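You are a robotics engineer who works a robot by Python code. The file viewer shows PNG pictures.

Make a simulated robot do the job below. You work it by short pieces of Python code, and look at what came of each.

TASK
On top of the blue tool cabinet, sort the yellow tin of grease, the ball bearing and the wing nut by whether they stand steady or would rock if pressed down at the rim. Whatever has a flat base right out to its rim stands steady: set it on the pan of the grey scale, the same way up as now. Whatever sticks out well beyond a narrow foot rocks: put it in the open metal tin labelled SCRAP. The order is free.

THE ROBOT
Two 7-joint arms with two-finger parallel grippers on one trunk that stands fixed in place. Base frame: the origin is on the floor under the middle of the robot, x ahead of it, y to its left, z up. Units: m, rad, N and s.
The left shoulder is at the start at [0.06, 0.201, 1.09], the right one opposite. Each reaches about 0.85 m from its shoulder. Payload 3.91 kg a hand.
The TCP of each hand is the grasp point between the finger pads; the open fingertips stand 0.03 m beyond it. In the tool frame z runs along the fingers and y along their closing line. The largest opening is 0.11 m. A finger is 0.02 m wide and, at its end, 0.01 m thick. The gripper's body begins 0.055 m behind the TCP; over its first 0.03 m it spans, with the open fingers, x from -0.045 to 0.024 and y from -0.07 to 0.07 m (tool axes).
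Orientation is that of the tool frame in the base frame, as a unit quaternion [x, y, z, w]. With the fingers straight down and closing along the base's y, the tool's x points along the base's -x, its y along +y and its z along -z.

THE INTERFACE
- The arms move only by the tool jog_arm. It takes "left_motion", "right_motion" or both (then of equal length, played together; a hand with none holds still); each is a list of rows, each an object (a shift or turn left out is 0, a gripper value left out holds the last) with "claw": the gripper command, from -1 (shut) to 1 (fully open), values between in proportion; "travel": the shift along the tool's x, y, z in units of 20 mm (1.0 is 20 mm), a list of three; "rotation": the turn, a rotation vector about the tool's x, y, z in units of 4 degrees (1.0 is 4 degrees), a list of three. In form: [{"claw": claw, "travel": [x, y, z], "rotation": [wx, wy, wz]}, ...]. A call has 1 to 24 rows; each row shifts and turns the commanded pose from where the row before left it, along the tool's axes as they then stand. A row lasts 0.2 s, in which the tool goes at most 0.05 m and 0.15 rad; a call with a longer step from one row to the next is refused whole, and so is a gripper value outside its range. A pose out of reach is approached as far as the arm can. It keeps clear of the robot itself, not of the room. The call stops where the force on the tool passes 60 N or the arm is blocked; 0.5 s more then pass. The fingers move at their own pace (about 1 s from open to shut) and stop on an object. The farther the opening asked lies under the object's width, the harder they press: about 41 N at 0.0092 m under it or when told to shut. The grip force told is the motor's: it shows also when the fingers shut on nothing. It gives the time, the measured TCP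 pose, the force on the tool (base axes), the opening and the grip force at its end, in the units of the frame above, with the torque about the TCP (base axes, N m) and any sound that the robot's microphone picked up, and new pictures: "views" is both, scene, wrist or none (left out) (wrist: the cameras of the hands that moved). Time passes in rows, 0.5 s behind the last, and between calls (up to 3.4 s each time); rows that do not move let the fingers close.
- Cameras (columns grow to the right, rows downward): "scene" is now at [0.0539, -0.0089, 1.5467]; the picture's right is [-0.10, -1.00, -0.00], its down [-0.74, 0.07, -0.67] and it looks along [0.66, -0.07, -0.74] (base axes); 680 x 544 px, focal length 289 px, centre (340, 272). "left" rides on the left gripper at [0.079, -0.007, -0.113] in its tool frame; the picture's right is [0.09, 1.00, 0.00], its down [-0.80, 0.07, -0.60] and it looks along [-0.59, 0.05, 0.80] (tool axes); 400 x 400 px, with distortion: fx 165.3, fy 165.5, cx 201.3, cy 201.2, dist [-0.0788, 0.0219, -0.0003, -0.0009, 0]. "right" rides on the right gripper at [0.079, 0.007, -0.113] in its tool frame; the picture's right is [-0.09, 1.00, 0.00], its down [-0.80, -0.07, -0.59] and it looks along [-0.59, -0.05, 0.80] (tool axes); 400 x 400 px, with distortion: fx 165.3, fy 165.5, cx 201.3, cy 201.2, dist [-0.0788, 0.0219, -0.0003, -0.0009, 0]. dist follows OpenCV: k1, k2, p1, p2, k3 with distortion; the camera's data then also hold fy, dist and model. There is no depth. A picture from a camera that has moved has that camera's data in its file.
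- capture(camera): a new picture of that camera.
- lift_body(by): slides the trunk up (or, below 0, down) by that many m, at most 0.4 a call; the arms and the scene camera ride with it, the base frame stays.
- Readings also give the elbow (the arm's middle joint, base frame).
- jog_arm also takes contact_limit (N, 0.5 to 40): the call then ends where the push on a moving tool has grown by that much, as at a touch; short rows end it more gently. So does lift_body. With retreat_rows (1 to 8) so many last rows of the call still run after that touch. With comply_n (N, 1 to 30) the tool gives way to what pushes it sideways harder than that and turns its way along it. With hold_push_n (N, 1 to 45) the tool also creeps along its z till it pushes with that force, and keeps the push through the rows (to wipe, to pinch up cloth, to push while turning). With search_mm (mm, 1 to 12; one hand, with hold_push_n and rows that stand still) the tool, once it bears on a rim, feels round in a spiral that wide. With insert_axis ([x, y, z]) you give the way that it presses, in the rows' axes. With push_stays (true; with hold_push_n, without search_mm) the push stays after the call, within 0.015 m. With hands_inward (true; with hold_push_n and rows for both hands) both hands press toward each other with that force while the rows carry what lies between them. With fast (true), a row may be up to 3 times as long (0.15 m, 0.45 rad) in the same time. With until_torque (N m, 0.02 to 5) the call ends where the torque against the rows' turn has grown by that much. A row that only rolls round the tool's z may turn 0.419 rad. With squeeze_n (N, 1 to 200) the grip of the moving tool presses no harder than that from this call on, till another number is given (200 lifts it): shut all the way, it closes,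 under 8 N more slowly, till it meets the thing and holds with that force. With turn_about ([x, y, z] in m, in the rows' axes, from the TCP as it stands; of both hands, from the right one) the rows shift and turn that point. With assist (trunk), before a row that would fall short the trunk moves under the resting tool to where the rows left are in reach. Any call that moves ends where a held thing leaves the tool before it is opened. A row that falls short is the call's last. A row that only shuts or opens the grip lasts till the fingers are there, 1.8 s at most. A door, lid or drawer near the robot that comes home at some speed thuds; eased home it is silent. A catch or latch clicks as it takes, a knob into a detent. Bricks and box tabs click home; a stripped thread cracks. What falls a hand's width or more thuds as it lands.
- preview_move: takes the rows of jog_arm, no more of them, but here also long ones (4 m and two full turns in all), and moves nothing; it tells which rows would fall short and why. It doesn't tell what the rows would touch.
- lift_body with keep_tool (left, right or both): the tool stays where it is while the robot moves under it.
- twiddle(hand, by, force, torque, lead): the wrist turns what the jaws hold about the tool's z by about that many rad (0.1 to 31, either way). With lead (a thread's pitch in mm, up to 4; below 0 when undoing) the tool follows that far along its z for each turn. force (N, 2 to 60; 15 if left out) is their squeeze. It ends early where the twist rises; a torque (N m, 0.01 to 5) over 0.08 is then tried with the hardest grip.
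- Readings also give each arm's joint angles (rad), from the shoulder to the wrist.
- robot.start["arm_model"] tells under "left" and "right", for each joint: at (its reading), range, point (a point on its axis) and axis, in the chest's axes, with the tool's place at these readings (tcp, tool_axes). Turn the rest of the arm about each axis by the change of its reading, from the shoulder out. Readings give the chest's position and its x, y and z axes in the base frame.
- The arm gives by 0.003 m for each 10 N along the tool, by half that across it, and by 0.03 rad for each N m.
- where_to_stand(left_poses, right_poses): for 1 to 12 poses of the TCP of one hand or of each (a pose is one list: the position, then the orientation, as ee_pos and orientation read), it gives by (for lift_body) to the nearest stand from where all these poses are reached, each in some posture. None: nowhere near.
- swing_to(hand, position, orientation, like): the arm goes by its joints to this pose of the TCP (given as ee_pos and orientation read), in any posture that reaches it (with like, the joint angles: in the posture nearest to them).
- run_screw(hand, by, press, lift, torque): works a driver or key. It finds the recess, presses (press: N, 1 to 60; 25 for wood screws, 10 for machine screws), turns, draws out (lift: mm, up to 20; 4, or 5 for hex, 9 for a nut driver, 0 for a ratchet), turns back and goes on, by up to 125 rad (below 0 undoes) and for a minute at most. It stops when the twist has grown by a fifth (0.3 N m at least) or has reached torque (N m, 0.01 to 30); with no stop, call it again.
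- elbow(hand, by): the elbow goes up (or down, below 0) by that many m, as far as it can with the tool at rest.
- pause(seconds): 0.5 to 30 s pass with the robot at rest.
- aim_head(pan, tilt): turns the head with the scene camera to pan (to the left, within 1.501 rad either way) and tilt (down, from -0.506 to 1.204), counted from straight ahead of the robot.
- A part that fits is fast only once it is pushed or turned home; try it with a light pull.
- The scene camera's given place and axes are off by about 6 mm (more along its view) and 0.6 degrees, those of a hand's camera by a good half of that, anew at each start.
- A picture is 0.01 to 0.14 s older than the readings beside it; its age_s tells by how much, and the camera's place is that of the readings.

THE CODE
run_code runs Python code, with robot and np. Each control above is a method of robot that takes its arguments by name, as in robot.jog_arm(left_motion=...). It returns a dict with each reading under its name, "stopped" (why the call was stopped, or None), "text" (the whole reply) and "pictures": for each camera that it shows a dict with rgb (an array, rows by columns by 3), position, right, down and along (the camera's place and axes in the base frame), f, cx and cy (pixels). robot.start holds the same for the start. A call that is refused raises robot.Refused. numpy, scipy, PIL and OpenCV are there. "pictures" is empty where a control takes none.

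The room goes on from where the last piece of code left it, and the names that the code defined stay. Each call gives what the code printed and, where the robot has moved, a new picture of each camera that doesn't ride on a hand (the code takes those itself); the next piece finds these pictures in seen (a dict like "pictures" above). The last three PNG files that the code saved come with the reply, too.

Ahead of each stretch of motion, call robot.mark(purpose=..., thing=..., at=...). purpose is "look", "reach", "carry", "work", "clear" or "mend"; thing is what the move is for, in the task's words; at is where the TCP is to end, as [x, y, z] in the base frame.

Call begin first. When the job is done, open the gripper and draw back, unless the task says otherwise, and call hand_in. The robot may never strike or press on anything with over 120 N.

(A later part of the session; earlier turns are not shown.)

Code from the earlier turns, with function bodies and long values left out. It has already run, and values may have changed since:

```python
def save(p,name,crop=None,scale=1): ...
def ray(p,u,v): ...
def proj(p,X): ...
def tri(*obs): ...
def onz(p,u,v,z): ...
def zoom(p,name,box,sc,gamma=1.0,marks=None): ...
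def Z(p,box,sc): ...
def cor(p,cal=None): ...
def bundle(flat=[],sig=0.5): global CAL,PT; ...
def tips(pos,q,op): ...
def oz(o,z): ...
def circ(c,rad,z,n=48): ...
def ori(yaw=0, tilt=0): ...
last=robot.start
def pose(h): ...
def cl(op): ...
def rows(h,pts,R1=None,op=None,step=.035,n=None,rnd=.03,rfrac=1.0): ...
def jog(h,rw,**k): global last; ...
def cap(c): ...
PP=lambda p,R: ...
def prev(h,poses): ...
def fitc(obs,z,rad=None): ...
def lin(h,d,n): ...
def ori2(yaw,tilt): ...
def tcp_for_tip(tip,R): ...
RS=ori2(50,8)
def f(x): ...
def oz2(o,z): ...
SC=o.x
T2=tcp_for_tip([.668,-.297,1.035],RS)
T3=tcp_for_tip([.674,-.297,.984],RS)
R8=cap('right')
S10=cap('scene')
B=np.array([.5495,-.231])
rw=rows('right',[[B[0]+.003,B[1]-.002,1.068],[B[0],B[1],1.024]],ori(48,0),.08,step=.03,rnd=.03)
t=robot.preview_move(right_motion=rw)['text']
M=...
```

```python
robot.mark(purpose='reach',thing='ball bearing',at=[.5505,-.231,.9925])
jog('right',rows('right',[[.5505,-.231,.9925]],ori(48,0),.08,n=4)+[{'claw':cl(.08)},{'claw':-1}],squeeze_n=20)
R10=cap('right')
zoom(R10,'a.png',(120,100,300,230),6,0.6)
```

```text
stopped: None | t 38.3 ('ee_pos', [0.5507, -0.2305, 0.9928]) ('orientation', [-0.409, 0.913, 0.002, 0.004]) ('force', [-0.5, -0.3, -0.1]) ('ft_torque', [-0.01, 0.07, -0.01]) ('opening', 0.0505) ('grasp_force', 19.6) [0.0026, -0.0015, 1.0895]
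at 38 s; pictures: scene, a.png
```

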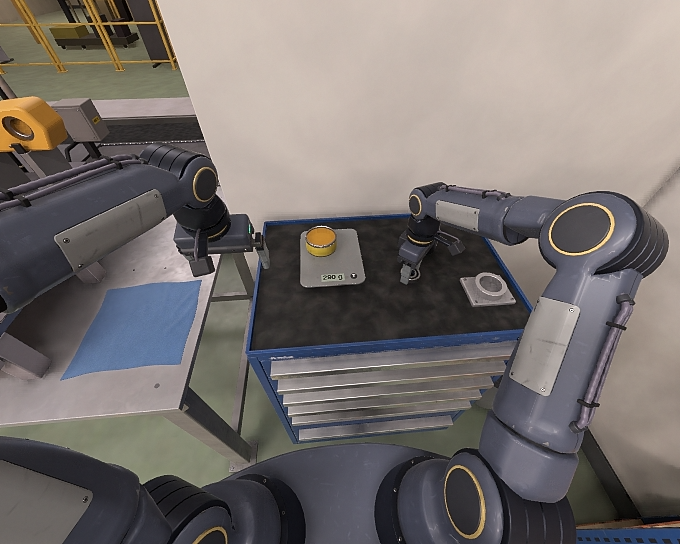

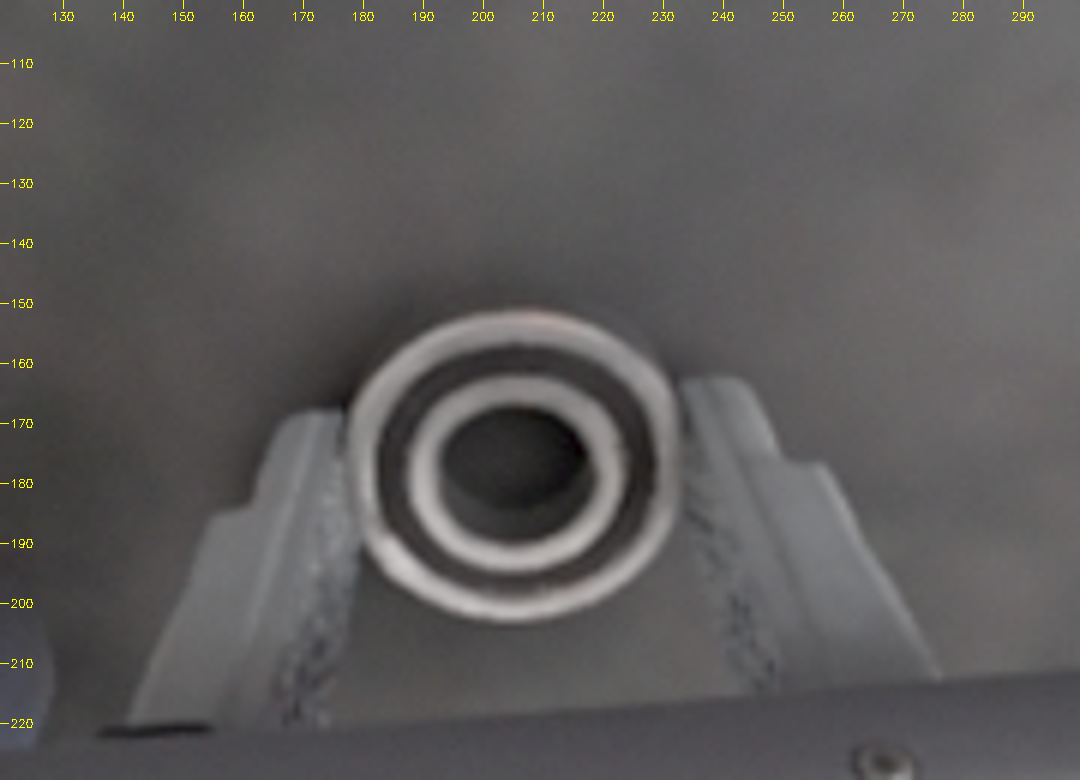

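```python
rw=rows('right',[[.5507,-.2305,1.045],[.612,-.062,1.045],[.612,-.062,1.019]],ori(48,0),None,step=.03,rnd=.025)
t=robot.preview_move(right_motion=rw)['text'];print(len(rw),t)
if 'every row' in t:
    robot.mark(purpose='carry',thing='ball bearing',at=[.612,-.062,1.010])
    jog('right',rw)
    if last['stopped'] is None and last['right_opening']>.045:
        jog('right',lin('right',[0,0,1.004-last['right_ee_pos'][2]],7),contact_limit=3)
    R11=cap('right');S12=cap('scene')
    zoom(R11,'a.png',(80,60,340,240),4,0.8)
    zoom(S12,'c.png',(280,195,420,305),7,0.8)
```

```text
11 every row is in reach
stopped: None | t 40.9 ('ee_pos', [0.6133, -0.06, 1.0188]) ('orientation', [-0.408, 0.913, 0.0, -0.003]) ('force', [-0.2, 0.0, -1.4]) ('ft_torque', [0.03, -0.02, 0.03]) ('opening', 0.0505) ('grasp_force', 19.5) [0.0031, -0.0012, 1.0896]
stopped: stopped in row 6 (right hand): the force on the tool changed by as much as was asked; the commanded pose now lies on the row's line, as far along as the tool got | t 42.5 ('ee_pos', [0.6129, -0.0615, 1.0126]) ('orientation', [-0.408, 0.913, 0.0, -0.003]) ('force', [-0.2, -0.6, -0.8]) ('ft_torque', [0.02, 0.0, -0.03]) ('opening', 0.0505) ('grasp_force', 18.8) [0.0029, -0.0011, 1.0896]
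at 43 s; pictures: scene, a.png, c.png
```

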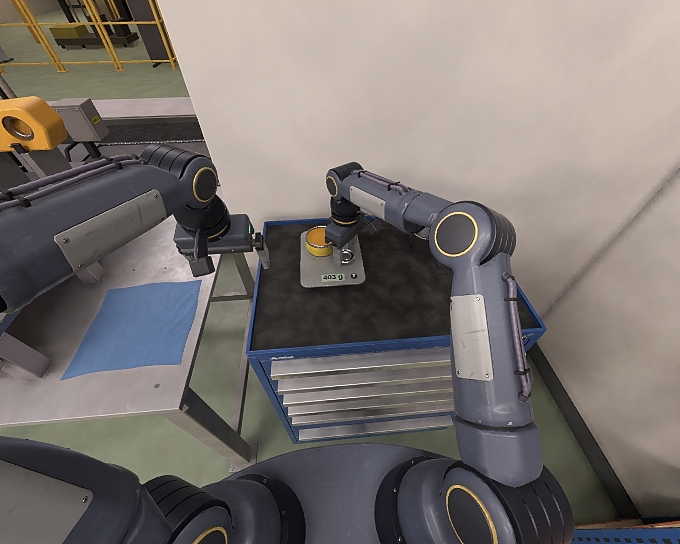

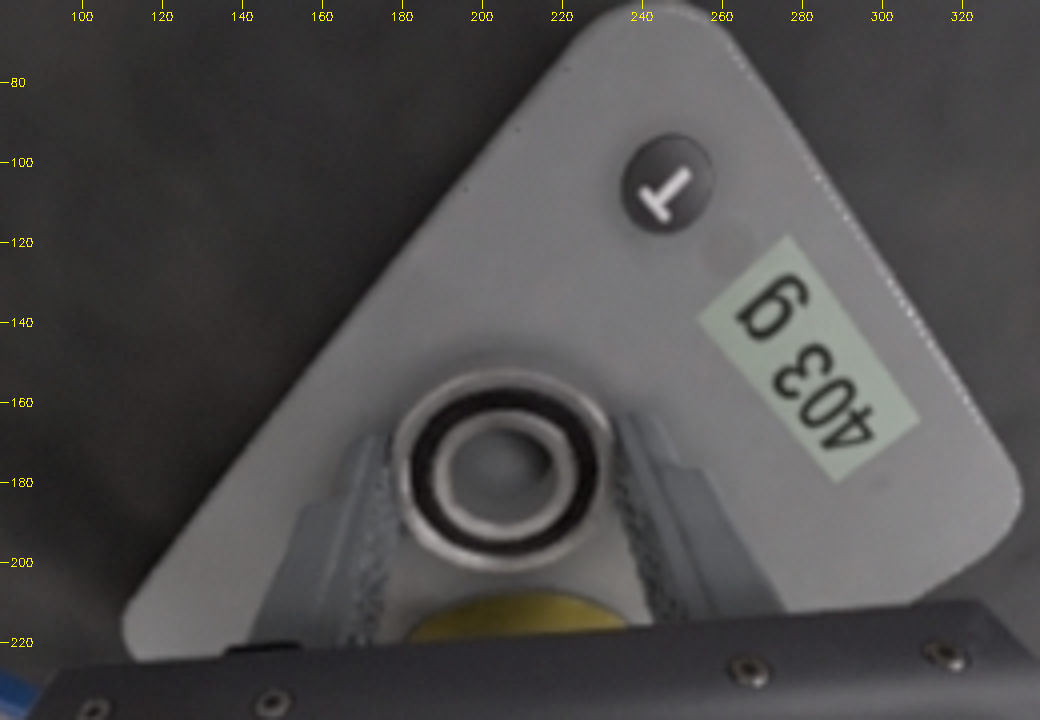

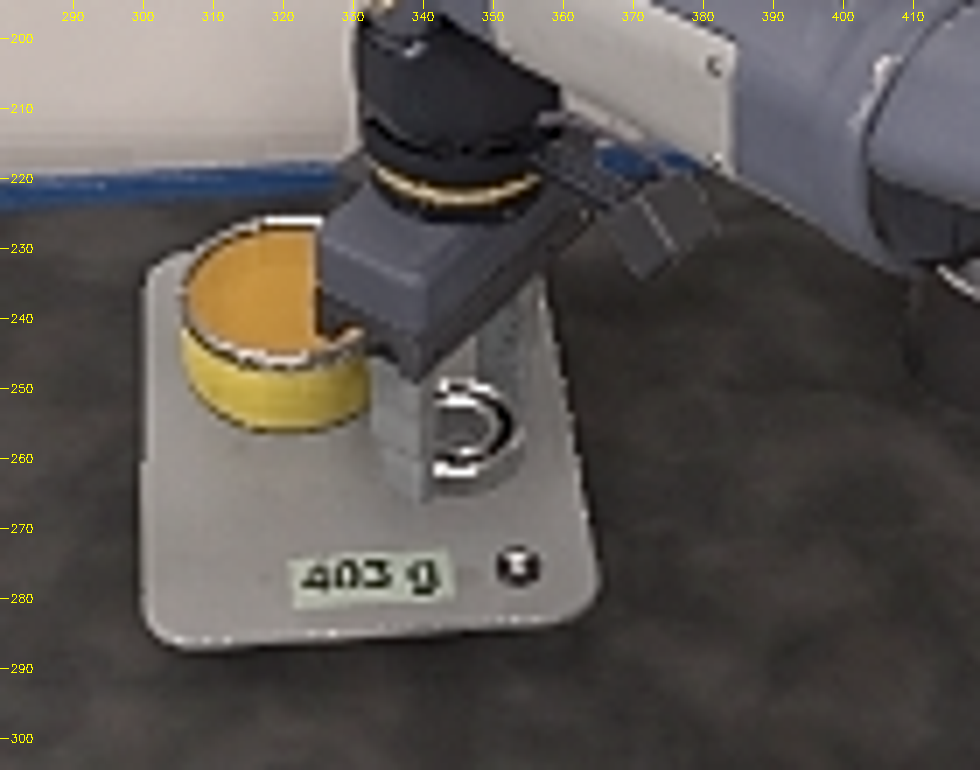

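```python
rr=rows('right',[[.611,-.0635,1.085],[.50,-.24,1.16]],ori(48,0),.11,step=.038,rnd=.025)
rr[0]['claw']=rr[1]['claw']=cl(.075)
rw=[{'claw':cl(.075)}]+rr
t=robot.preview_move(right_motion=rw)['text'];print(len(rw),t)
if 'every row' in t:
    robot.mark(purpose='clear',thing='ball bearing',at=[.50,-.24,1.16])
    jog('right',rw)
    R12=cap('right');S13=cap('scene')
    zoom(R12,'a.png',(0,40,400,280),3,0.7)
    zoom(S13,'c.png',(240,195,560,365),4,0.8)
```

```text
12 every row is in reach
stopped: None | t 45.8 ('ee_pos', [0.4994, -0.239, 1.16]) ('orientation', [-0.407, 0.914, 0.0, 0.0]) ('force', [0.3, -0.5, 0.0]) ('ft_torque', [-0.03, 0.0, 0.02]) ('opening', 0.1097) ('grasp_force', 0.1) [0.0024, -0.0016, 1.0896]
at 46 s; pictures: scene, a.png, c.png
```

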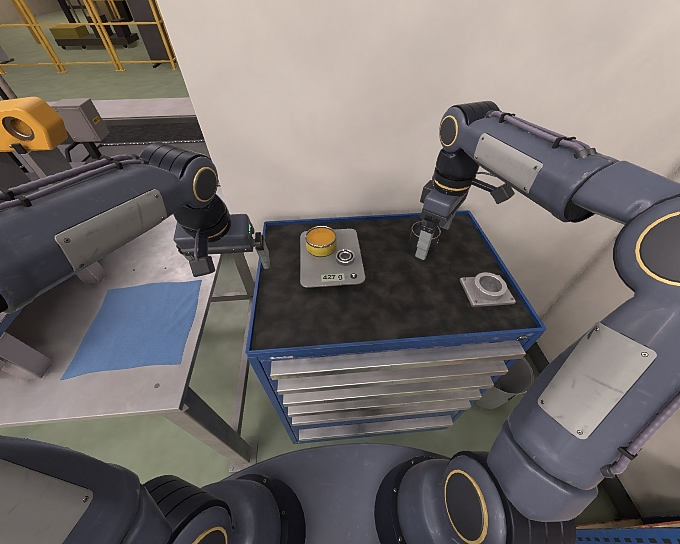

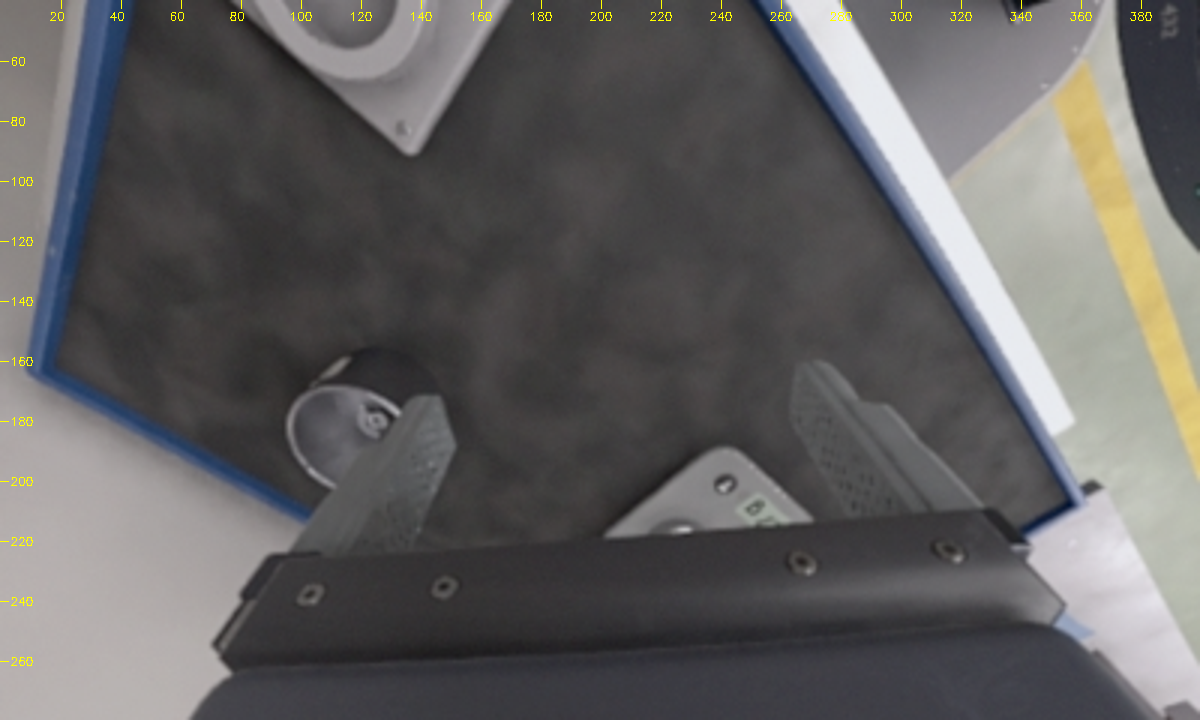

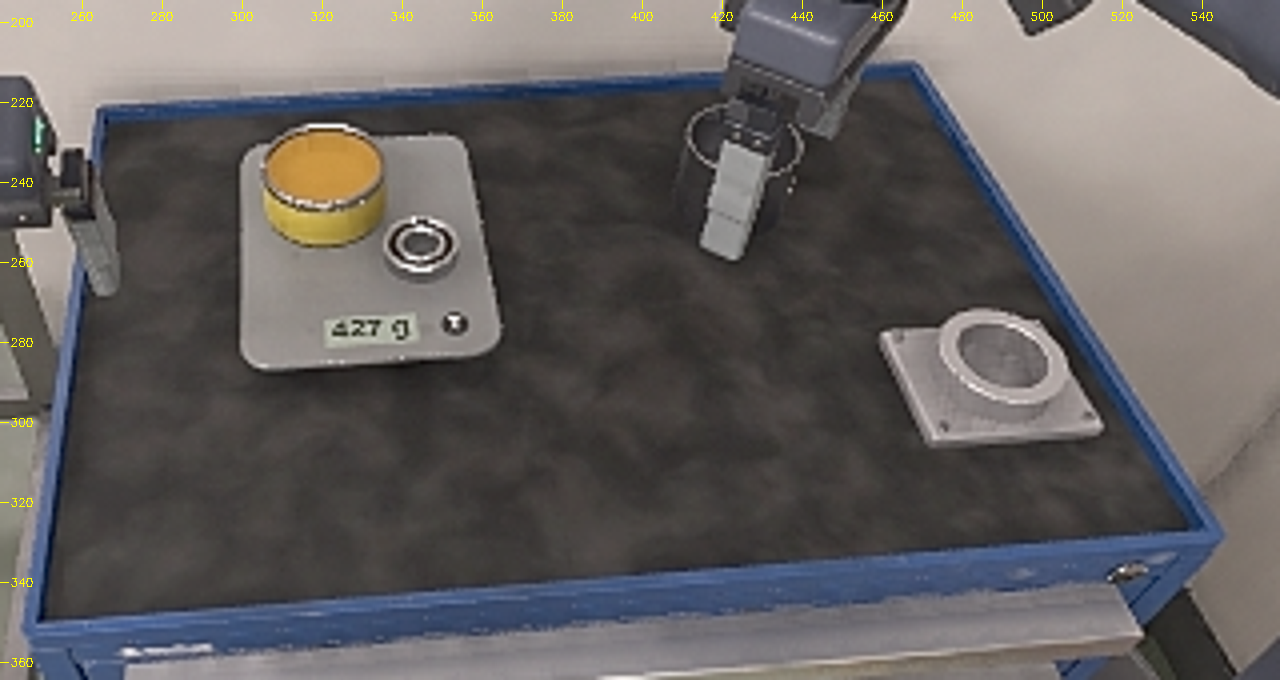

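Request:
hand_in()

```text
Handed in.
```

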